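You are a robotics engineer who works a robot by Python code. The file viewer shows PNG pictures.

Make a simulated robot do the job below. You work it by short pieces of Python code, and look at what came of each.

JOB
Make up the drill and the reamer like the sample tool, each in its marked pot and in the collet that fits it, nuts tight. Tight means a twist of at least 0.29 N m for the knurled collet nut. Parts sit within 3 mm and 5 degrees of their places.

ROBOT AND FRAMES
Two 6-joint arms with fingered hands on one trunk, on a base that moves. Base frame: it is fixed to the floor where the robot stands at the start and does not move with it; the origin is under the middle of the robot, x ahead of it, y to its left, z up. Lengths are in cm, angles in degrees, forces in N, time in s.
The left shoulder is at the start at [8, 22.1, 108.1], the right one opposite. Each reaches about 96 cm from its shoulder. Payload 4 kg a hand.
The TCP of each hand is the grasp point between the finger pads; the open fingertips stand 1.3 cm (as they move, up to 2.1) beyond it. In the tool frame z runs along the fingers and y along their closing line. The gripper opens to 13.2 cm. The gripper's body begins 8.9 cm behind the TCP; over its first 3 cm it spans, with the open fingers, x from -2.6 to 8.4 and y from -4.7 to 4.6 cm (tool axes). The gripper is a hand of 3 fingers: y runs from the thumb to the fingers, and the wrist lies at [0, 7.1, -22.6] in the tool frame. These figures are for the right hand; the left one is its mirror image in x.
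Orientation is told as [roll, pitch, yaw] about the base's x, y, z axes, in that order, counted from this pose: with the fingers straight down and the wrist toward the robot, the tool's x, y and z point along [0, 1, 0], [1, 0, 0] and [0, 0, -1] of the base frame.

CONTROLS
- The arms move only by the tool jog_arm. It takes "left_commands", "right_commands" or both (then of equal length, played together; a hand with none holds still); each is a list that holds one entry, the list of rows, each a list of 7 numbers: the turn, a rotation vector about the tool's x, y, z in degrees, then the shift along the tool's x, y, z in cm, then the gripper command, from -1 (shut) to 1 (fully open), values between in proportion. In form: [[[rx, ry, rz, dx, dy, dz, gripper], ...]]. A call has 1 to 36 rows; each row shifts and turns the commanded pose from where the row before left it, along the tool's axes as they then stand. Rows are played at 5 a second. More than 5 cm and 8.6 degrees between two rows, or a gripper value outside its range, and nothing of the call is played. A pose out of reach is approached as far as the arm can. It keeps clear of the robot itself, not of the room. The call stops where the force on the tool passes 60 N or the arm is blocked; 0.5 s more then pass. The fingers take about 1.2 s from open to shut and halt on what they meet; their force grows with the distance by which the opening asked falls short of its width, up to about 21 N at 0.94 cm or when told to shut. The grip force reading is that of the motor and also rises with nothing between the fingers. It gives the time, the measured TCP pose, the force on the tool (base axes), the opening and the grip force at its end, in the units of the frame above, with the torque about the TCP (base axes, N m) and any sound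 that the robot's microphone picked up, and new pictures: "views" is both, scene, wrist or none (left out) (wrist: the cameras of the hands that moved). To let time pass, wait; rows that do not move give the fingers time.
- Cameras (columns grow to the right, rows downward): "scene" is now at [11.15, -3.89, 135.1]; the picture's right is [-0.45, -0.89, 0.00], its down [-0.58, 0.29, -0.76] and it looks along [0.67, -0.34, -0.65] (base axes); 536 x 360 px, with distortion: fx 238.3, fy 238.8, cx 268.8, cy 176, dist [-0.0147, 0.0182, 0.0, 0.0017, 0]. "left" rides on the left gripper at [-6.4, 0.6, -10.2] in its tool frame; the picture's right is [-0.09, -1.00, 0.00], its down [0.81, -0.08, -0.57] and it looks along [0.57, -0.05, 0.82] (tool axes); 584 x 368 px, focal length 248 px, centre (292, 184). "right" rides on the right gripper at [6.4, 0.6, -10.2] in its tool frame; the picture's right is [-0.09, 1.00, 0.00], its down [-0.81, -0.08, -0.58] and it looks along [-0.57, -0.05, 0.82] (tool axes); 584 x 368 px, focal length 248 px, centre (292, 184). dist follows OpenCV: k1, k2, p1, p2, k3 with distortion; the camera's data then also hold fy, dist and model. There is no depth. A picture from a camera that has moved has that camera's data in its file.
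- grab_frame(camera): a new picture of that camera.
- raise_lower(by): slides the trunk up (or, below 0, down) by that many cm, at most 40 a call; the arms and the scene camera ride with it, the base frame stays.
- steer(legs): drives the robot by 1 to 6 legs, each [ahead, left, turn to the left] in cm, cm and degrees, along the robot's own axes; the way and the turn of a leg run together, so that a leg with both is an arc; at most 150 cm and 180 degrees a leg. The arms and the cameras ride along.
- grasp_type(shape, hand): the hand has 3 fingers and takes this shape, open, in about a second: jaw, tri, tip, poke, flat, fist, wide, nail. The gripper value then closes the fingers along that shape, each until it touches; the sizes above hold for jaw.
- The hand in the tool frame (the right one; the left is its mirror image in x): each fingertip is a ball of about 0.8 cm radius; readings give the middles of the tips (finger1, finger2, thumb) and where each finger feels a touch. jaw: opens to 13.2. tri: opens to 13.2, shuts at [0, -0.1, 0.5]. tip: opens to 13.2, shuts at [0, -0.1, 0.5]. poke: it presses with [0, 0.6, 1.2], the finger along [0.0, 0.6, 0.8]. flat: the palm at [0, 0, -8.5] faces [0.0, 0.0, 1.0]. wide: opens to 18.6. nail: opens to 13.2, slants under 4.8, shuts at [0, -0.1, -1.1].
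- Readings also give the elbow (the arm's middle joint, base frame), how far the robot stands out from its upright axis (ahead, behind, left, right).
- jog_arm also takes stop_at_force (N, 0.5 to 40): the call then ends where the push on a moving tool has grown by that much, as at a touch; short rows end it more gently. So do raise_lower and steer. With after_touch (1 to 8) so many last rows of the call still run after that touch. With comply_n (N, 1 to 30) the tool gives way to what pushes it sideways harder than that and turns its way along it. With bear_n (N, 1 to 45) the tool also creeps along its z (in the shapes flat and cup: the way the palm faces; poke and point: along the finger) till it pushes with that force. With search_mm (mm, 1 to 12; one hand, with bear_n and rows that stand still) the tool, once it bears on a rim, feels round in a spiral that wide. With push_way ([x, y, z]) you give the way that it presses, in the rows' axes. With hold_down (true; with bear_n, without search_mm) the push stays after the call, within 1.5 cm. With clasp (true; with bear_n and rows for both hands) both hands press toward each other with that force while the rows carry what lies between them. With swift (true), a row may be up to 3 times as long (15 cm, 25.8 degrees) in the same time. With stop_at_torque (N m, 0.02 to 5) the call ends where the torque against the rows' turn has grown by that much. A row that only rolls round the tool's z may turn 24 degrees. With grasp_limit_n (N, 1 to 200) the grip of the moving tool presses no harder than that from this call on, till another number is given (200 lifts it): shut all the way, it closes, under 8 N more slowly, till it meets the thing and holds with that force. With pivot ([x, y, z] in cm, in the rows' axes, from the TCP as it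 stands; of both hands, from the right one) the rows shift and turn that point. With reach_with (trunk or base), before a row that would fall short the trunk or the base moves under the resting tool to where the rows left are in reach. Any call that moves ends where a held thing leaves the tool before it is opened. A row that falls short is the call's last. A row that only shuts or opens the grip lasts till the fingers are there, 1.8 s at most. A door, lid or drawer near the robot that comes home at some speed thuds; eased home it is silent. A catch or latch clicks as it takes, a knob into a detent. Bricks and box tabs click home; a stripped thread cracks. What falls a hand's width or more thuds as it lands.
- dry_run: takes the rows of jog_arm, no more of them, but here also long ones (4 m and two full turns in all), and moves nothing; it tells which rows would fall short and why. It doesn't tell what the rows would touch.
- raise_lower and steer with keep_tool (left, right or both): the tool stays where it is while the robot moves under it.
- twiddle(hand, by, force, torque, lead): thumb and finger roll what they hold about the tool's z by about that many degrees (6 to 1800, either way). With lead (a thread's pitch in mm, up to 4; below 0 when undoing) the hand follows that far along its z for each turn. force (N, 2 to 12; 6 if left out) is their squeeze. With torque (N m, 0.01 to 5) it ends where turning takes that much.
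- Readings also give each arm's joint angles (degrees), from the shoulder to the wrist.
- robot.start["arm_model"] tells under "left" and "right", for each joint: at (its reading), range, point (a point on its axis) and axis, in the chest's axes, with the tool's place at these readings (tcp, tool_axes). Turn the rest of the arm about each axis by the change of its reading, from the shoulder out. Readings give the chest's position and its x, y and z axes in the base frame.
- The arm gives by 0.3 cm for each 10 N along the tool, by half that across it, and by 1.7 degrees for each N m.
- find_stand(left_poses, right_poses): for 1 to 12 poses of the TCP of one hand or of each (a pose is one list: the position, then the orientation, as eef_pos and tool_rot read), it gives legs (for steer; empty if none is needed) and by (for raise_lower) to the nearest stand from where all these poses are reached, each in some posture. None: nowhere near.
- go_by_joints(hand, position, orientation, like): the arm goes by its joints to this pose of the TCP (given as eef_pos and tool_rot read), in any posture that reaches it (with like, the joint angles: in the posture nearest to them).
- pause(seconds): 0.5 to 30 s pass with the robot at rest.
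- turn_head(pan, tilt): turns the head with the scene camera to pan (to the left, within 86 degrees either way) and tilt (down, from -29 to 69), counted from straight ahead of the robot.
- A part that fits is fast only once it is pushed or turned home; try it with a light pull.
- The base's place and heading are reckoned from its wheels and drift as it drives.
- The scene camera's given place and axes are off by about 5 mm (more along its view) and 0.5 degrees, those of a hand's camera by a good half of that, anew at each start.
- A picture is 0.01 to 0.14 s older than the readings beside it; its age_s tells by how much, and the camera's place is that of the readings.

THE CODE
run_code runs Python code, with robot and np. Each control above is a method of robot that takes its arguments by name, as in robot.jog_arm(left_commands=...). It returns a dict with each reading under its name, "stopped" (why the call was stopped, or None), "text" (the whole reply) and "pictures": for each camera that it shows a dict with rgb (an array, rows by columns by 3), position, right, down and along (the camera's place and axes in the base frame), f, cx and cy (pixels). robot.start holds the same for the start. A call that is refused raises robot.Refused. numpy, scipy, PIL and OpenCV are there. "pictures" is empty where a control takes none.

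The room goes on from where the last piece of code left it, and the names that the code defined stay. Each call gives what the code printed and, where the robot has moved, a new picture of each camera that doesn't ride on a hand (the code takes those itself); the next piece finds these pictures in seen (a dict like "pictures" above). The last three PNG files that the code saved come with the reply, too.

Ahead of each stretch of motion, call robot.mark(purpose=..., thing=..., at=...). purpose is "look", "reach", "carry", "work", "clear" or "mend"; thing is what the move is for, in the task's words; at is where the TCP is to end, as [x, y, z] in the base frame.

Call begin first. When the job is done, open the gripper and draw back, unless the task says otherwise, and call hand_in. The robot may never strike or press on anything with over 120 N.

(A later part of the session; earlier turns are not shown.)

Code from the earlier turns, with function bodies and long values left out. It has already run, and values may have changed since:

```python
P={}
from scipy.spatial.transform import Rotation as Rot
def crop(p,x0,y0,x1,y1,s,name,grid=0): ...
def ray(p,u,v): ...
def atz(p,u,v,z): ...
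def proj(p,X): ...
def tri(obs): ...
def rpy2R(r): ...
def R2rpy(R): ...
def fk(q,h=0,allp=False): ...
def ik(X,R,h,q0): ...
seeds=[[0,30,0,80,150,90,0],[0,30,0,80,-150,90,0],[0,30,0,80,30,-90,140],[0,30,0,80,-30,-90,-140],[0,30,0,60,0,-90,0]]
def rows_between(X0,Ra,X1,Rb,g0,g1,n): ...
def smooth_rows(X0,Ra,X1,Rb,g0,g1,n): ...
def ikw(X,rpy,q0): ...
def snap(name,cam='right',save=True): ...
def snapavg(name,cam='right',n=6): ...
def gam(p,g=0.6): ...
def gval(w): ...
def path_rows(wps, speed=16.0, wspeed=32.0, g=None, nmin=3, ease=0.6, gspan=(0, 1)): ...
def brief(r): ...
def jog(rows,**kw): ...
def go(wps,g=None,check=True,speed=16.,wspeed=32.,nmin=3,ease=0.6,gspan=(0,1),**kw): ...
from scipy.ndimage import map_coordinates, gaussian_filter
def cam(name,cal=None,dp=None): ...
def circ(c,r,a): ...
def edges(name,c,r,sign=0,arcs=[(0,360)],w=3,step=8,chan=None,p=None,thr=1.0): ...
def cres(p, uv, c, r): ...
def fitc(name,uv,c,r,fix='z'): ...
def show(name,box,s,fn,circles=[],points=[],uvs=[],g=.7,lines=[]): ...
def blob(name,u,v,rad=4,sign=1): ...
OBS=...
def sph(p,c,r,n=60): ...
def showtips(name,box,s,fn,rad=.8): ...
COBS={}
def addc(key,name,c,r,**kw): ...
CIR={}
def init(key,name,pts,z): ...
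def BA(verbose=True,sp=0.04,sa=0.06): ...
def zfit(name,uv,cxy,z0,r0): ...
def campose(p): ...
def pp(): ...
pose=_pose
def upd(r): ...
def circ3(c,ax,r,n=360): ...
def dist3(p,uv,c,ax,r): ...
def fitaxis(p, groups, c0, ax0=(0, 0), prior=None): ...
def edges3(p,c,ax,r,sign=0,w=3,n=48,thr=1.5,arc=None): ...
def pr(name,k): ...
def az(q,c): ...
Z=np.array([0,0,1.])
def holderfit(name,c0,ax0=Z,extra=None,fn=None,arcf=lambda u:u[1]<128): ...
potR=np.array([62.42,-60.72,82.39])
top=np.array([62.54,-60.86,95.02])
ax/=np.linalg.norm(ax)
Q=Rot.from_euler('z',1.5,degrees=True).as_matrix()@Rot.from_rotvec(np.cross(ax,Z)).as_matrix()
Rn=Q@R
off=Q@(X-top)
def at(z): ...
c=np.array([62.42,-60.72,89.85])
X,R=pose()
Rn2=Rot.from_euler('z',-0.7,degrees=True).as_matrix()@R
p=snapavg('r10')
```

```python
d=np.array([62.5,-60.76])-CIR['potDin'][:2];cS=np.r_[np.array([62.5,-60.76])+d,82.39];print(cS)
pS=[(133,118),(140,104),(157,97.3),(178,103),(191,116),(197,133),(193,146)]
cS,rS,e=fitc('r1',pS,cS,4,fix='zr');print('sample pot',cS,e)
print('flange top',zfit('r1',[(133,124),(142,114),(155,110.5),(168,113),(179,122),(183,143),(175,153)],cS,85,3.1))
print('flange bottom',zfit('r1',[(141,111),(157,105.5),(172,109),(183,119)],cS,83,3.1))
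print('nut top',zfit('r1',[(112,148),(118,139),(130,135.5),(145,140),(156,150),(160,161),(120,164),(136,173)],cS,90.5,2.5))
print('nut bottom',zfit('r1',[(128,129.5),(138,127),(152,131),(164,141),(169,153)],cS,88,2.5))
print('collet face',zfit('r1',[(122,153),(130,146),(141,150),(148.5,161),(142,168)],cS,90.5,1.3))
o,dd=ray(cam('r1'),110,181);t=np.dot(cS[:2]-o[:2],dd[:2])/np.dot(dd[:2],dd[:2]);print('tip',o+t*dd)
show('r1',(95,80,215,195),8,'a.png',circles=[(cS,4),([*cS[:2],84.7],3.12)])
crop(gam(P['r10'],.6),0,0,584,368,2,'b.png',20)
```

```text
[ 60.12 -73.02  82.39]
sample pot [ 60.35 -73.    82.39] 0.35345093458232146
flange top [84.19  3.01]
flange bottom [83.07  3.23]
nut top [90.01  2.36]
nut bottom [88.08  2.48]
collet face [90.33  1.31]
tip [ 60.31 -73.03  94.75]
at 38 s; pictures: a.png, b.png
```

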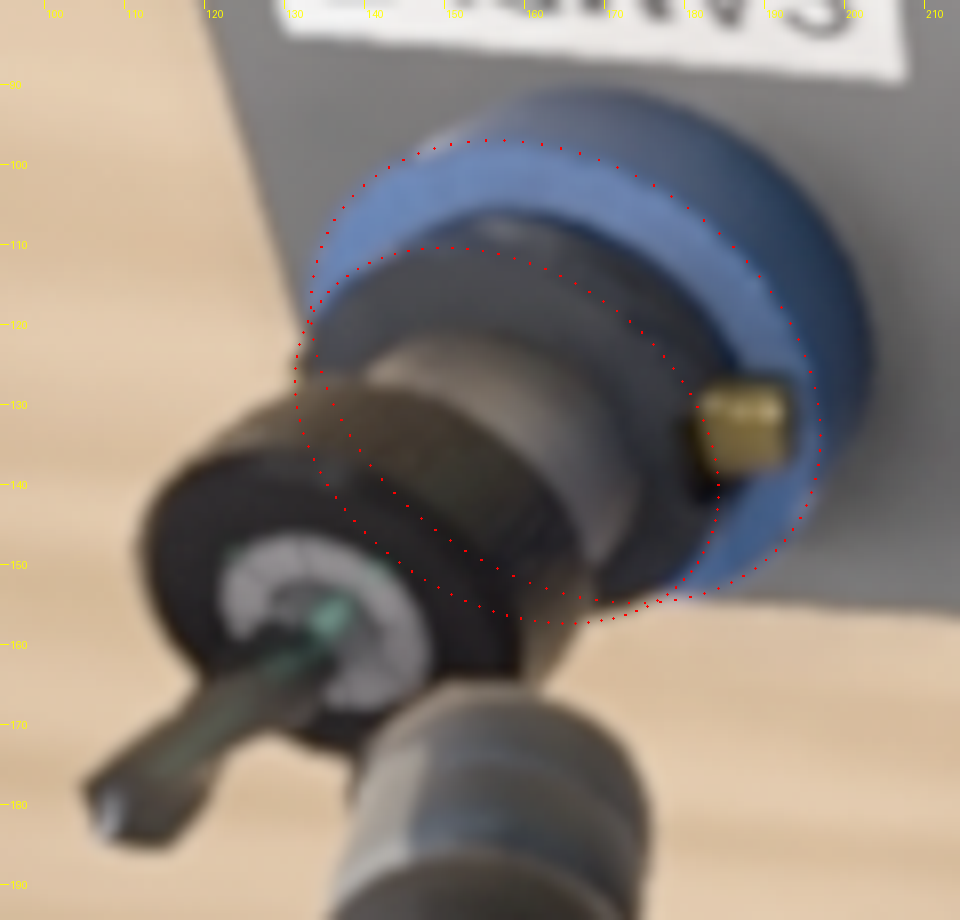

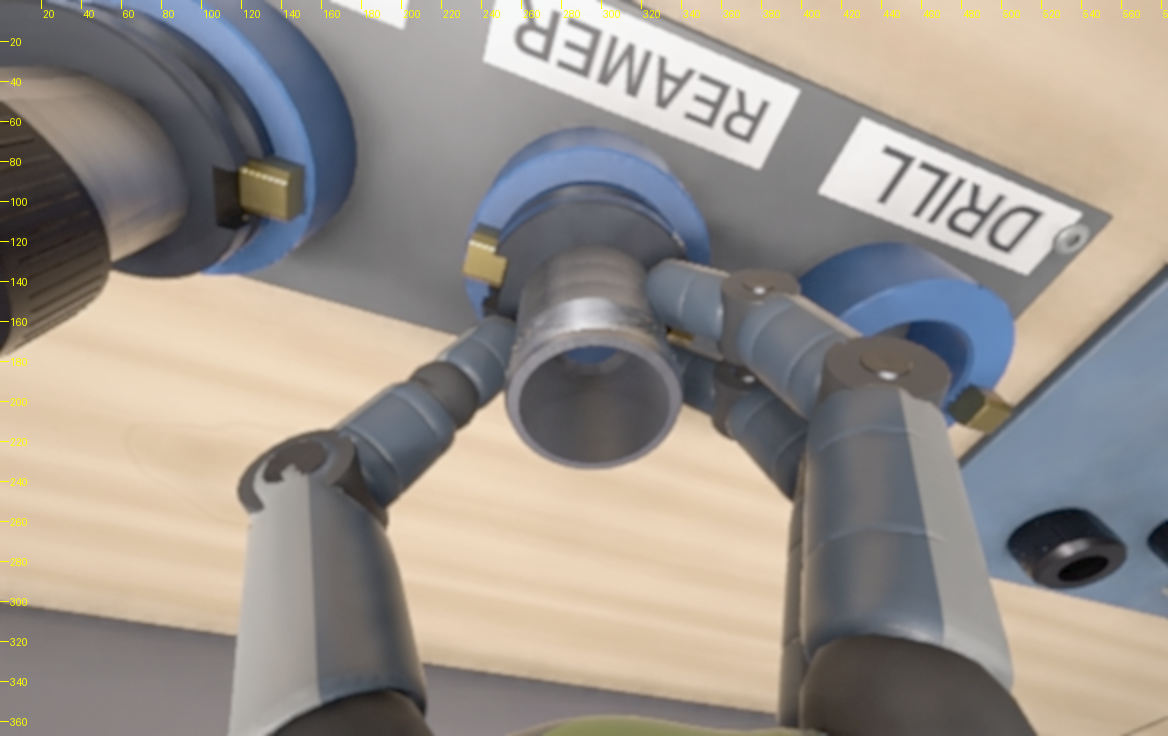

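```python
X,R=pose()
r=go([(X+[-.06,0,-.8],R)],speed=1.2,stop_at_force=12,ease=0)
pp();p=snapavg('r11');show('r11',(200,40,400,250),5,'a.png')
holderfit('r11',p['X']-off,arcf=lambda u:u[1]<128 and (u[0]<275 or u[0]>312))
```

```text
{'stopped': "stopped in row 4 (right hand): the force on the tool changed by as much as was asked; the commanded pose now lies on the row's line, as far along as the tool got", 'clock': 39.7, 'eef_pos': [62.49, -60.9, 87.0], 'tool_rot': [0.6, -0.5, 104.5], 'force': [-4.8, -0.9, -3.3], 'ft_torque': [-0.04, -0.06, -0.15], 'opening': 3.37, 'grip_force': 21.1, 'fingertips': [[1.21, 2.26, 0.39], [-1.18, 2.09, 0.4], [0.08, -2.58, 0.36]], 'touch': [[1.02, 1.74, 0.41], [-0.81, 1.7, 0.41], [-0.1, -1.98, 0.27]], 'joint angles': [35.7, 13.2, 0.0, 88.9, 154.1, 71.9, 41.1], "right joints allow a turn about the tool's z of": [80.0, -10.0], 'stopped in row 4 (right hand)': "the force on the tool changed by as much as was asked; the commanded pose now lies on the row's line, as far along as the tool got"}
true [ 62.49 -60.94  87.02] [  0.53  -0.43 104.48]
r11 top [ 62.43 -60.85  89.44] ax [-0.007, 0.002, 1.0] 0.12 tool [ 0.05  0.12 -2.42] foot [ 62.51 -60.87  79.54]
at 40 s; pictures: scene, a.png
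```

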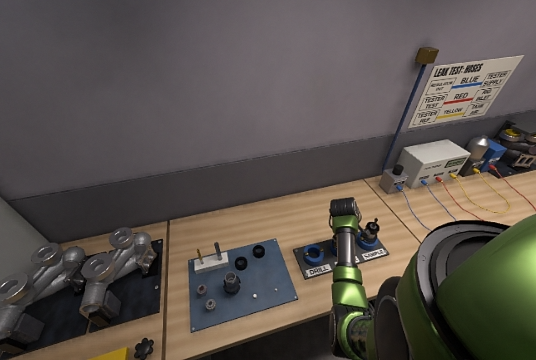

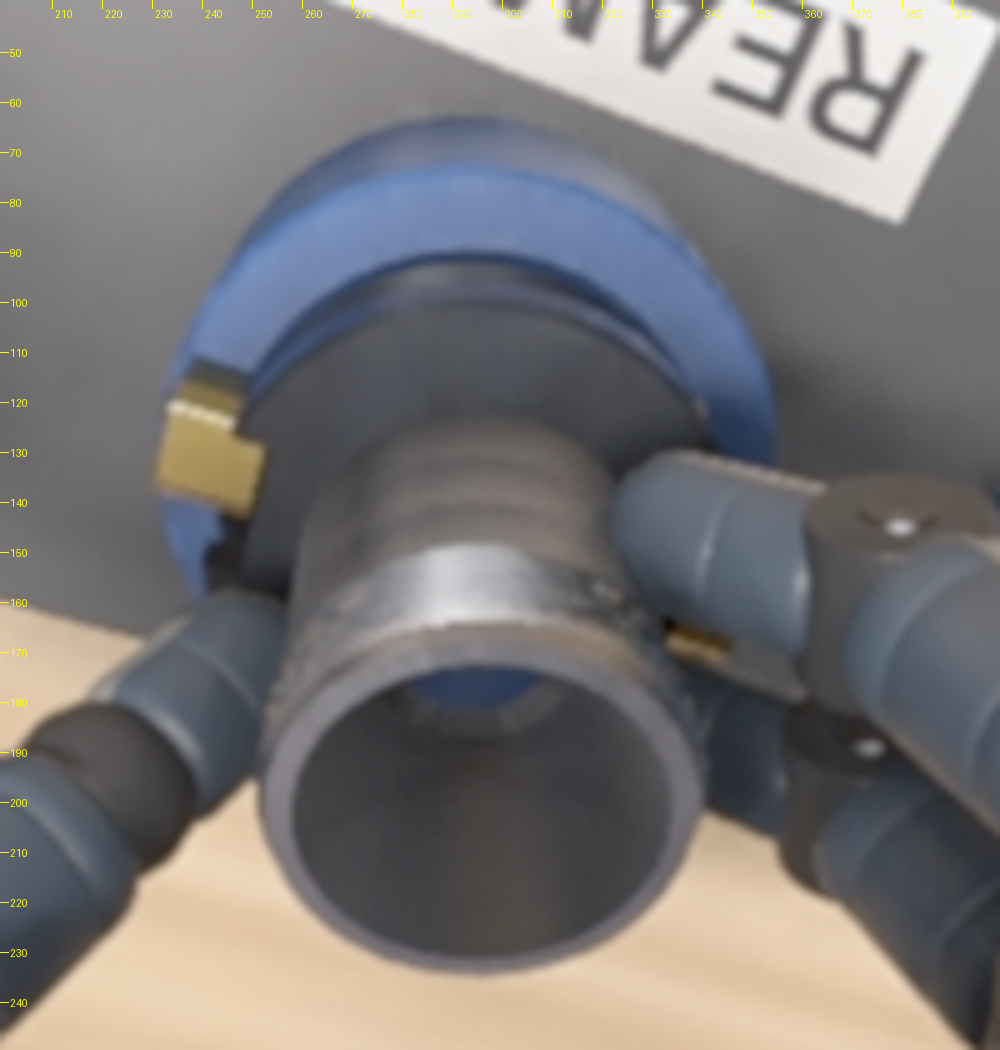

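```python
for X,y in [([67.3,-15.1,95],100),([67.3,-15.1,95],106),([67.3,-15.1,86],100),([64.8,-48.5,94],122),([64.8,-48.5,87],122),([64.8,-48.5,94],128)]:
    q,e=ikw(X,[0,0,y],seeds[0]);print(X,y,q.round(),round(e,2))
X,R=pose()
robot.mark(purpose='clear',thing='tool holder in the REAMER pot',at=(X+[0,0,7]).tolist())
g=gval(7);jog([[0,0,0,0,0,0,g]])
snapavg('r12')
R=rpy2R([0,0,104])
go([([62.4,-60.8,94.5],R)],g=gval(7.6),speed=12)
pp();p=snapavg('r13')
show('r12',(200,40,400,250),5,'a.png');show('r13',(0,0,584,368),2,'b.png')
```

```text
[67.3, -15.1, 95] 100 [-24.  15.   0.  99. 136. 115.  84.] 0.83
[67.3, -15.1, 95] 106 [-24.  15.   0.  99. 136. 114.  79.] 0.0
[67.3, -15.1, 86] 100 [-24.  14.   0.  86. 139. 107.  94.] 0.0
[64.8, -48.5, 94] 122 [ 22.   7.   0. 109. 158.  82.  32.] 0.0
[64.8, -48.5, 87] 122 [ 22.   5.   0. 100. 157.  72.  37.] 0.0
[64.8, -48.5, 94] 128 [ 23.   7.   0. 109. 161.  80.  26.] 0.0
{'stopped': None, 'clock': 43.0, 'eef_pos': [62.46, -60.92, 87.06], 'tool_rot': [0.8, -0.6, 104.9], 'force': [1.2, -0.5, 0.2], 'mean force': [-0.36, 0.25, -1.46], 'ft_torque': [0.04, 0.0, -0.02], 'opening': 6.83, 'grip_force': 0.1, 'fingertips': [[1.19, 4.31, 0.5], [-1.24, 4.33, 0.54], [0.02, -4.31, 0.38]], 'joint angles': [35.8, 13.1, 0.0, 89.0, 154.4, 71.8, 40.5], "right joints allow a turn about the tool's z of": [80.0, -10.0]}
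{'stopped': None, 'clock': 44.5, 'eef_pos': [62.53, -60.65, 94.14], 'tool_rot': [0.2, -0.1, 104.4], 'force': [0.8, 0.4, 0.7], 'ft_torque': [0.03, 0.02, -0.01], 'opening': 7.37, 'grip_force': 0.0, 'fingertips': [[1.17, 4.56, 0.49], [-1.12, 4.6, 0.53], [0.05, -4.59, 0.35]], 'joint angles': [35.6, 14.9, 0.0, 98.7, 155.2, 82.0, 36.5], "right joints allow a turn about the tool's z of": [60.0, -10.0]}
true [ 62.5  -60.66  94.18] [  0.26  -0.29 104.41]
at 44 s; pictures: scene, a.png, b.png
```

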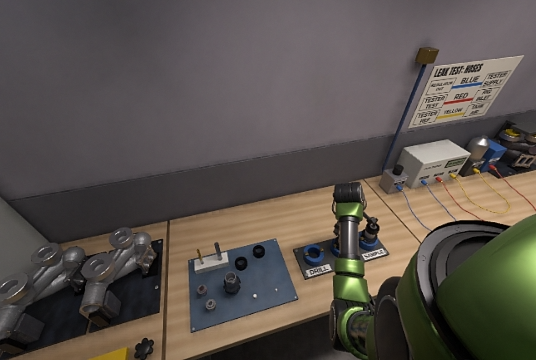

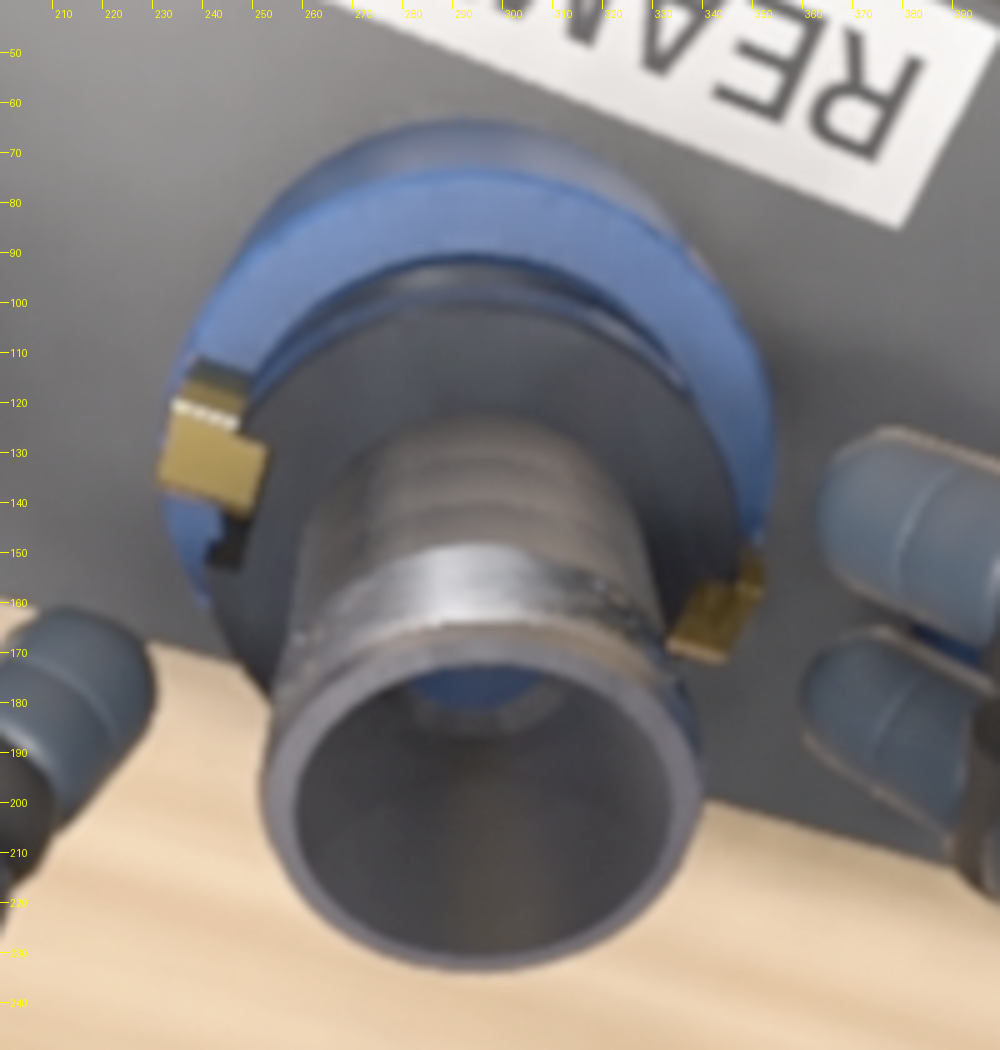

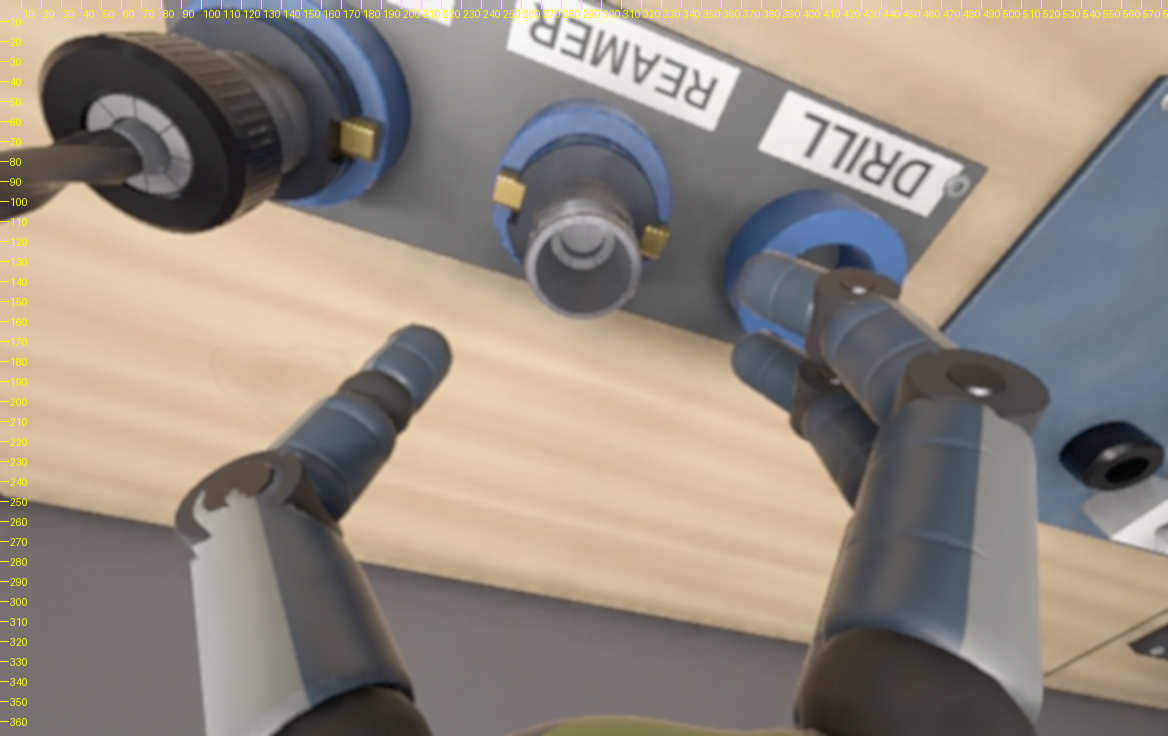

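```python
show('r13',(0,0,210,125),5,'a.png',g=.55);show('r12',(0,20,185,185),5,'b.png',g=.55);show('r13',(235,40,345,165),8,'c.png',g=.6)
```

```text
at 44 s; pictures: a.png, b.png, c.png
```

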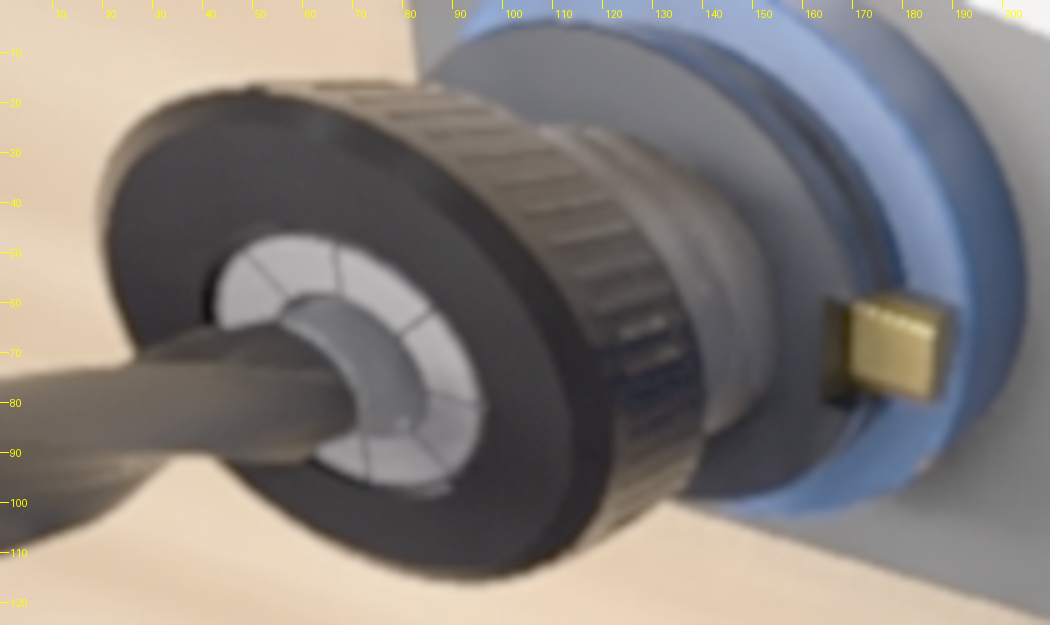

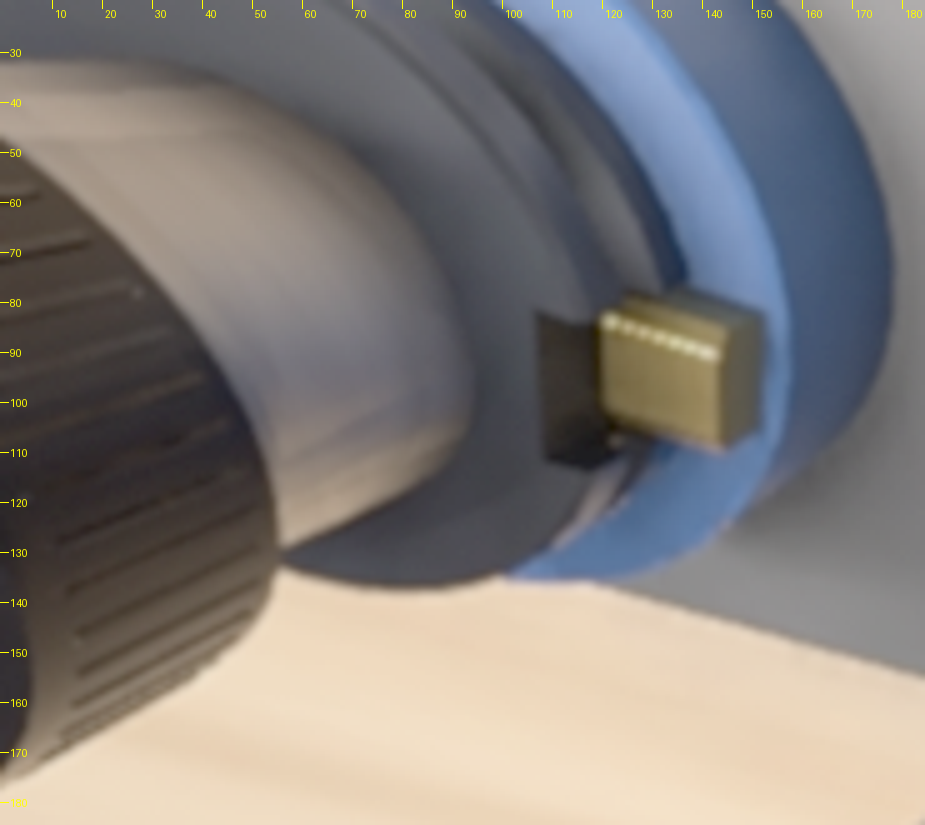

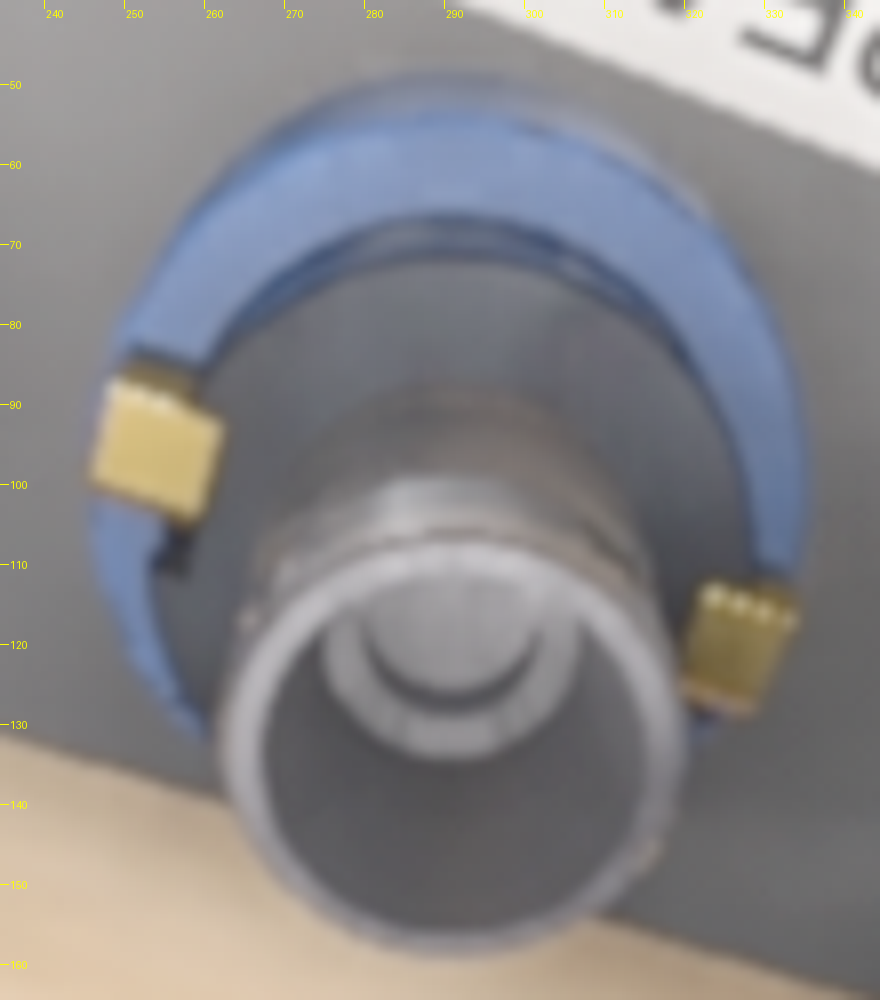

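```python
def ref(name,pts,c,r,sign=0,w=1.5,chan=None):
    # snap hand-picked points to the nearest edge along the circle's normal
    p=cam(name);pts=np.array(pts,float);img=p['rgb'].astype(float);img=img.mean(2) if chan is None else img@np.array(chan,float)
    Q=proj(p,circ(c,r,np.arange(0,360,1.)));out=[];s=np.arange(-w,w+.01,.1)
    for u in pts:
        i=np.linalg.norm(Q-u,axis=1).argmin();t=Q[(i+1)%360]-Q[i-1];n=np.array([t[1],-t[0]])/np.linalg.norm(t)
        if n@(Q[i]-proj(p,c))<0:n=-n
        q=u+s[:,None]*n;gr=np.gradient(gaussian_filter(map_coordinates(img,[q[:,1],q[:,0]],order=3),3),.1);gr=np.abs(gr) if sign==0 else gr*sign
        j=gr.argmax();out.append(q[j] if 1<j<len(s)-2 else u)
    return np.array(out)
CIR['Sfl']=np.r_[60.35,-73,84.5,3.12];COBS['Sfl']={'r12':np.array([(71,24),(90,40),(105,59),(116,80),(121,113),(107,129),(82,137.5),(60,134)],float),'r13':np.array([(86,13),(110,3.7),(135,12),(155,31),(168,56),(170,83),(158,95.5),(140,99.3)],float)}
CIR['Scol']=np.r_[60.35,-73,90.3,1.3];COBS['Scol']={'r13':ref('r13',[(42.5,61),(48,50),(60,46.3),(77,52.5),(90,65),(96,81),(91,94),(80,97),(68,94)],CIR['Scol'][:3],1.3,-1),'r1':ref('r1',[(122,153),(124,148.5),(130,146),(141,150),(148.5,161),(146,166),(142,168)],CIR['Scol'][:3],1.3,-1)}
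c=np.array([62.45,-60.8,89.35]);CIR['hR']=np.r_[c,1.6];COBS['hR']={}
for n in('r12','r13'):
    p=cam(n);cc=c
    for w in (3,1.5):
        uv=edges(n,cc,1.6,sign=1,w=w);cc,_,e=fitc(n,uv,cc,1.6,fix='r')
    COBS['hR'][n]=uv;print(n,cc,e)
CIR['Rfl']=np.r_[c[:2],84.7,3.12];COBS['Rfl']={'r13':np.array([(262,85),(273,76),(290,72),(310,77),(323,88),(329,105),(253,111),(255.5,123)],float),'r12':np.array([(247,124),(262,109),(278,102),(295,100.3),(315,105),(333,118),(346,140),(240.5,152),(244,168)],float)}
OBS['keyRR'].update(r13=(254,95.5),r12=(242,131.3));OBS['keyRL'].update(r13=(326.5,121))
OBS['keySL']={'r13':(178,71),'r12':(131.7,96.7),'r1':(187.3,134)}
OBS['scrFL'].update(r13=(478.3,93),r12=blob('r12',535,119,8))
SAMEZ=[['scrBL','scrFL','scrFR'],['potDin','potRin'],['matBR','matFR'],['keyDL','keyDR','keyRL','keyRR','keySL'],['h2in','h2b'],['blk','rbase','dbase']]
BA(sp=0.07,sa=0.08)
show('r13',(0,0,345,165),3,'a.png',circles=[(CIR[k][:3],CIR[k][3]) for k in('Sfl','Scol','hR','Rfl')])
```

```text
r12 [ 62.46 -60.86  89.4 ] 0.0759413009244578
r13 [ 62.45 -60.69  89.42] 0.09914925612012042
  big scrFL r1 [-0.04 -1.13]
  big scrFL r12 [0.56 6.42]
  big keyDL r1 [-0.07  1.08]
  big keyRR r1 [1.53 0.82]
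  big keyRR r12 [-0.31 -1.02]
  big Sfl r13 0.58
  big Rfl r12 0.5
cal [-0.08 -0.12 -0.39 -0.17  0.13  0.55] +- [0.13 0.17 0.26 0.16 0.14 0.15] scene [ 0.04  0.13  0.43 -0.2  -0.12 -0.25] cost 115.8
scrBL [ 70.68 -44.22  78.82]
matBR [ 79.52 -38.56  78.59]
peg1 [ 61.35 -20.85  79.67]
peg2 [ 59.91 -28.68  79.5 ]
blk [ 77.12 -16.59  81.44]
matFR [ 54.72 -34.05  78.59]
scrFL [ 59.71 -42.07  78.81]
keyDL [ 65.52 -45.36  83.54]
keyDR [ 64.36 -51.69  83.55]
keyRL [ 63.24 -57.54  83.56]
keyRR [ 62.08 -63.95  83.57]
scrFR [ 53.35 -77.33  78.81]
rbase [ 79.98 -13.99  81.45]
dbase [81.28 -7.09 81.45]
keySL [ 61.03 -69.95  83.57]
h2in [ 63.38 -28.66  88.39   1.61]
potDin [ 64.95 -48.5   82.26   2.43]
potRin [ 62.68 -60.84  82.26   2.45]
h2b [ 69.93 -34.34  88.39   1.62]
Sfl [ 60.5  -73.35  84.16   3.14]
Scol [ 60.44 -73.15  90.11   1.24]
hR [ 62.46 -60.8   89.52   1.58]
Rfl [ 62.69 -60.77  84.54   3.12]
at 44 s; pictures: a.png
```

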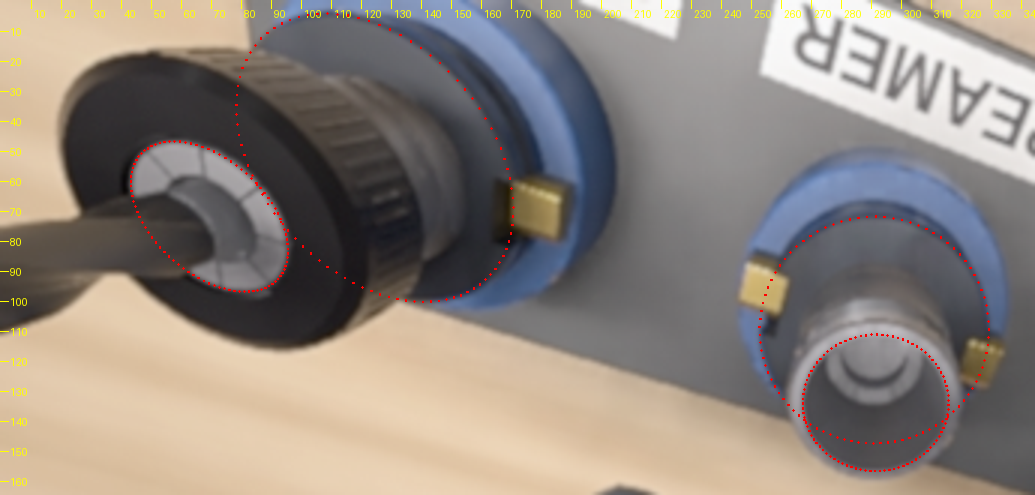

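```python
OBS['scrFL'].pop('r12')
cS=np.array([60.44,-73.15,0])
for n in('r12','r13'): print(n,'sample flange',zfit(n,COBS['Sfl'][n],cS,84.5,3.1),'mine',zfit(n,COBS['Rfl'][n],[62.62,-60.78],84.5,3.1))
h1=tri([(cam('r2'),386.5,214.5),(cam('s3'),230,276.7)]);print(h1)
print(atz(cam('s3'),230,276.7,88.4),atz(cam('r2'),386.5,214.5,88.4))
H1=atz(cam('r2'),386.5,214.5,88.4)
for u,v in[(223.5,284),(239,283)]: print(az(atz(cam('s3'),u,v,83.8),H1))
R=rpy2R([0,0,106]);X,R_=pose()
robot.mark(purpose='reach',thing='second tool holder',at=[H1[0],H1[1],86])
go([([64.5,-45,95.5],rpy2R([0,0,105])),([H1[0],H1[1],92.5],R)],speed=20)
pp();p=snapavg('r14');show('r14',(0,0,584,368),2,'a.png',circles=[(H1,1.6)])
```

```text
r12 sample flange [84.37  3.08] mine [84.68  3.09]
r13 sample flange [84.5   3.09] mine [84.72  3.09]
(array([ 67.26, -14.63,  88.48]), [0.01, 0.01])
[ 67.29 -14.64  88.4 ] [ 67.31 -14.55  88.4 ]
72.27857248737295
-117.2382860913678
{'stopped': None, 'clock': 48.4, 'eef_pos': [67.65, -14.63, 92.27], 'tool_rot': [-0.1, 0.2, 105.7], 'force': [0.1, -0.2, 0.3], 'ft_torque': [0.0, -0.03, -0.03], 'opening': 7.37, 'grip_force': 0.0, 'fingertips': [[1.17, 4.56, 0.49], [-1.12, 4.6, 0.53], [0.05, -4.59, 0.35]], 'joint angles': [-24.3, 14.4, 0.0, 96.1, 136.9, 110.9, 82.8], "right joints allow a turn about the tool's z of": [0.0, -70.0]}
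true [ 67.7  -14.86  92.3 ] [ -0.25   0.26 105.9 ]
at 48 s; pictures: scene, a.png
```

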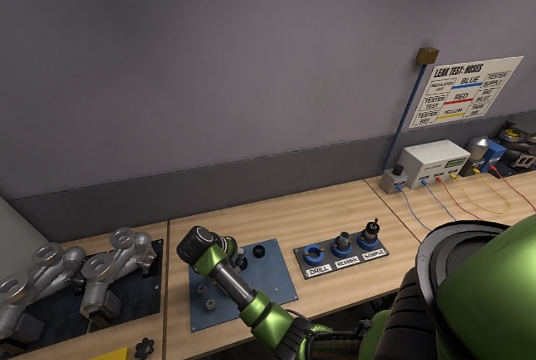

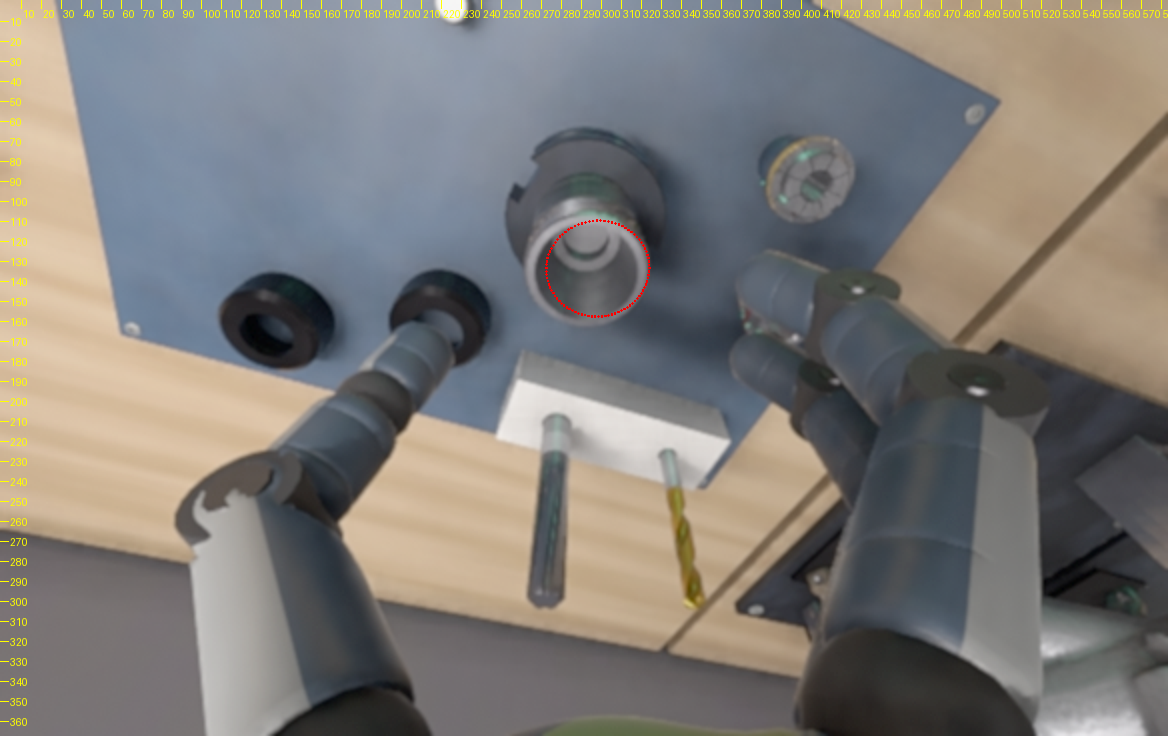

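```python
def rimfit(name,c0,r=1.6,fix='zr',sign=1,ws=(5,2,1.5),**kw):
    cc=np.array(c0,float)
    for w in ws:
        uv=edges(name,cc,r,sign=sign,w=w,**kw);cc,rr,e=fitc(name,uv,cc,r,fix=fix)
        if fix=='z': r=rr
    return cc,rr,e,uv
p=cam('r14');c0=atz(p,293.5,134,88.4)
H1,_,e,uv=rimfit('r14',c0,ws=(2,1.5));print(H1,e,fitc('r14',uv,H1,1.6,fix='r'))
print([round(az(atz(p,u,v,83.76),H1),1) for u,v in [(265,77.5),(269,81.5),(254.5,97),(259.5,100.5)]])
show('r14',(240,55,440,175),6,'a.png',uvs=uv,circles=[(H1-[0,0,4.63],3.12)]);show('r14',(235,165,375,315),7,'b.png')
```

```text
[ 67.46 -14.88  88.4 ] 0.16359119436271288 (array([ 67.43, -14.88,  88.47]), 1.6, 0.10488383475193161)
[np.float64(-131.1), np.float64(-132.0), np.float64(-100.8), np.float64(-98.3)]
at 48 s; pictures: a.png, b.png
```

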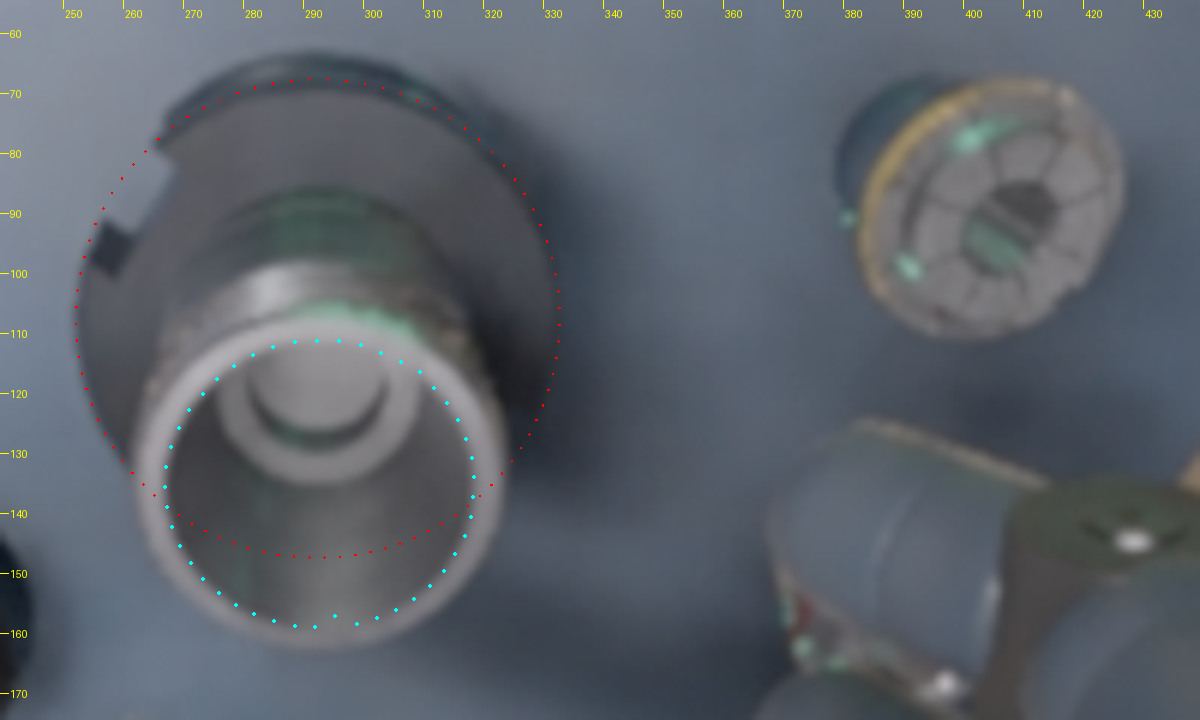

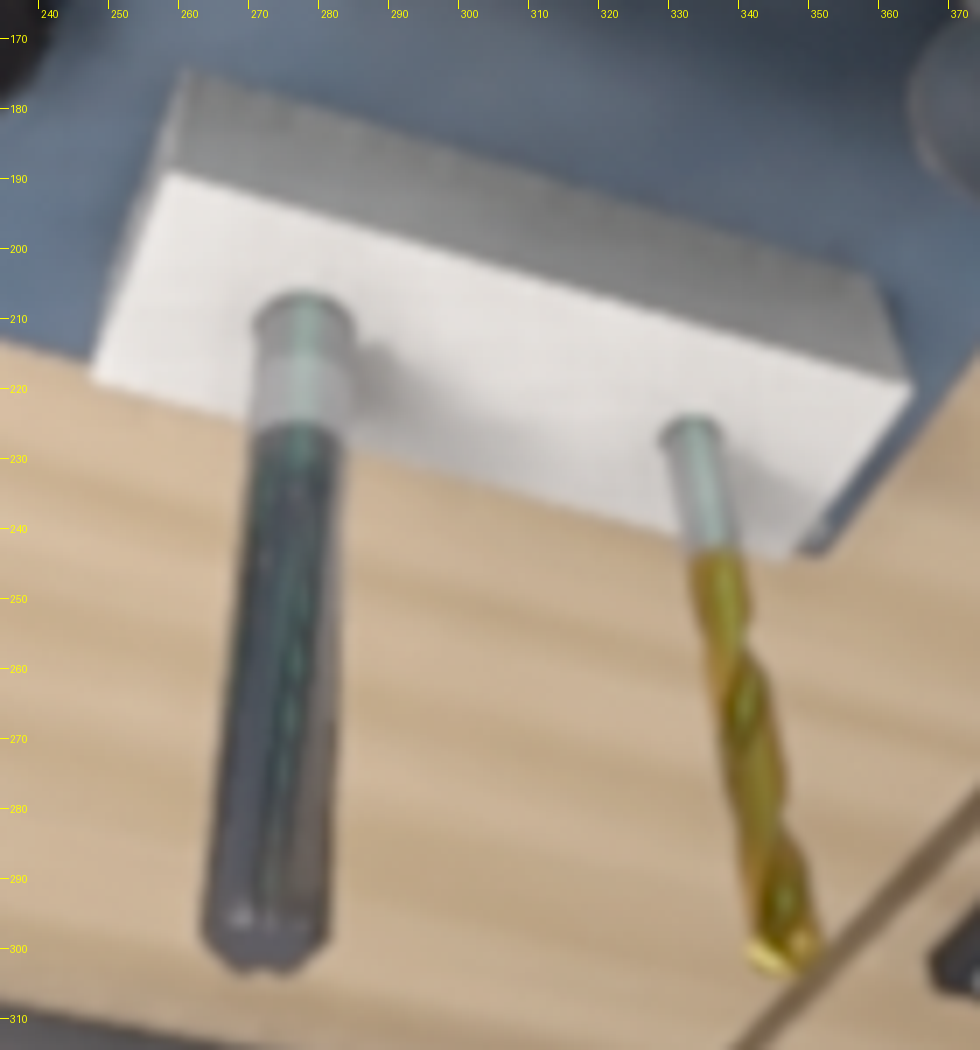

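```python
X,R_=pose();R=rpy2R([0,0,105.9])
Xg=np.array([H1[0],H1[1],86.0])-R@[0,0.13,0]
robot.mark(purpose='reach',thing='second tool holder',at=Xg.tolist())
r=go([(Xg,R)],g=gval(6),speed=8,stop_at_force=5)
snapavg('r15')
if not r['stopped']:
    r=jog([[0,0,0,0,0,0,-1]])
pp();p=snapavg('r16')
c,ax=holderfit('r16',p['X']+p['R']@[0,.13,-2.45],arcf=lambda u:u[1]<112)
show('r16',(0,0,584,368),2,'a.png',circles=[(c,1.6),(c-[0,0,4.63],3.12)])
```

```text
{'stopped': None, 'clock': 51.4, 'eef_pos': [67.29, -14.58, 86.07], 'tool_rot': [0.2, -0.2, 105.7], 'force': [-0.6, 0.1, 0.8], 'ft_torque': [0.01, -0.01, -0.02], 'opening': 6.05, 'grip_force': 0.0, 'fingertips': [[1.17, 3.83, 0.44], [-1.15, 3.84, 0.49], [0.04, -3.91, 0.49]], 'joint angles': [-24.3, 12.8, 0.0, 87.7, 139.3, 103.7, 89.6], "right joints allow a turn about the tool's z of": [20.0, -70.0]}
{'stopped': None, 'clock': 53.5, 'eef_pos': [67.37, -14.68, 85.89], 'tool_rot': [0.2, -0.3, 105.8], 'force': [1.2, -0.1, -0.2], 'mean force': [0.21, 0.01, 0.0], 'ft_torque': [0.06, 0.01, 0.01], 'opening': 3.27, 'grip_force': 14.7, 'fingertips': [[1.11, 2.14, 0.47], [-1.26, 1.96, 0.52], [-0.01, -2.65, 0.32]], 'touch': [[1.01, 1.65, 0.34], [-0.88, 1.41, 0.51], [0.05, -2.14, 0.28]], 'joint angles': [-24.3, 12.7, 0.0, 87.7, 139.4, 103.6, 89.6], "right joints allow a turn about the tool's z of": [20.0, -70.0]}
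true [ 67.47 -14.58  85.88] [  0.19  -0.23 105.79]
r16 top [ 67.44 -14.62  88.46] ax [0.033, -0.027, 0.999] 0.24 tool [ 0.05 -0.02 -2.59] foot [ 67.11 -14.36  78.57]
at 53 s; pictures: scene, a.png
```

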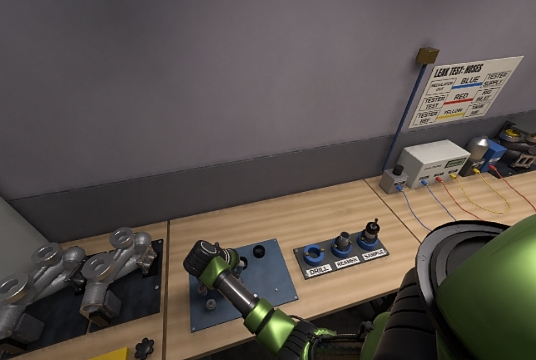

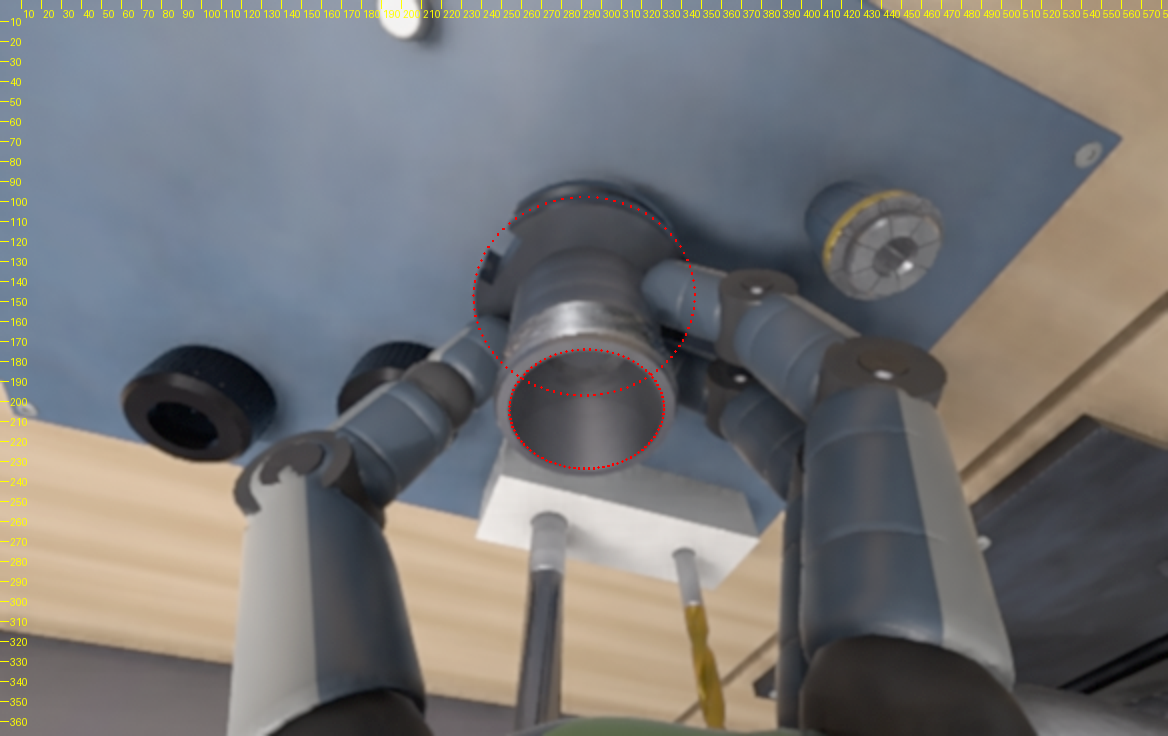

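```python
X,R=pose();Xl=X.copy()
robot.mark(purpose='carry',thing='second tool holder into the DRILL pot',at=[64.8,-48.6,87])
r=jog([[0,0,0,0,0,z,-1] for z in(-.1,-.4,-.7,-.8)])
pp();p=snapavg('r17')
c,ax=holderfit('r17',p['X']+p['R']@[0,0,-2.45],arcf=lambda u:u[1]<122 and (u[0]>310 or 256<u[0]<275),fn='a.png')
c,ax=holderfit('r16',P['r16']['X']+P['r16']['R']@[0,0,-2.55],arcf=lambda u:u[1]<122 and (u[0]>310 or 256<u[0]<275),fn='b.png')
```

```text
{'stopped': None, 'clock': 54.9, 'eef_pos': [67.5, -14.84, 87.77], 'tool_rot': [0.2, -0.2, 105.7], 'force': [0.1, -0.1, -9.8], 'ft_torque': [0.03, -0.02, 0.01], 'opening': 3.06, 'grip_force': 20.5, 'fingertips': [[1.19, 2.12, 0.51], [-1.17, 1.94, 0.55], [0.01, -2.65, 0.32]], 'touch': [[1.0, 1.69, 0.38], [-0.96, 1.45, 0.48], [0.07, -2.02, 0.29]], 'joint angles': [-24.1, 13.0, 0.0, 90.9, 138.7, 106.1, 87.2], "right joints allow a turn about the tool's z of": [10.0, -70.0]}
true [ 67.56 -14.89  87.98] [  0.19  -0.1  105.66]
r17 top [ 67.47 -14.91  90.5 ] ax [-0.027, 0.006, 1.0] 0.13 tool [ 0.1   0.01 -2.52] foot [ 67.73 -14.96  80.61]
r16 top [ 67.45 -14.62  88.48] ax [-0.009, 0.0, 1.0] 0.09 tool [ 0.04 -0.03 -2.61] foot [ 67.54 -14.63  78.58]
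at 55 s; pictures: scene, a.png, b.png
```

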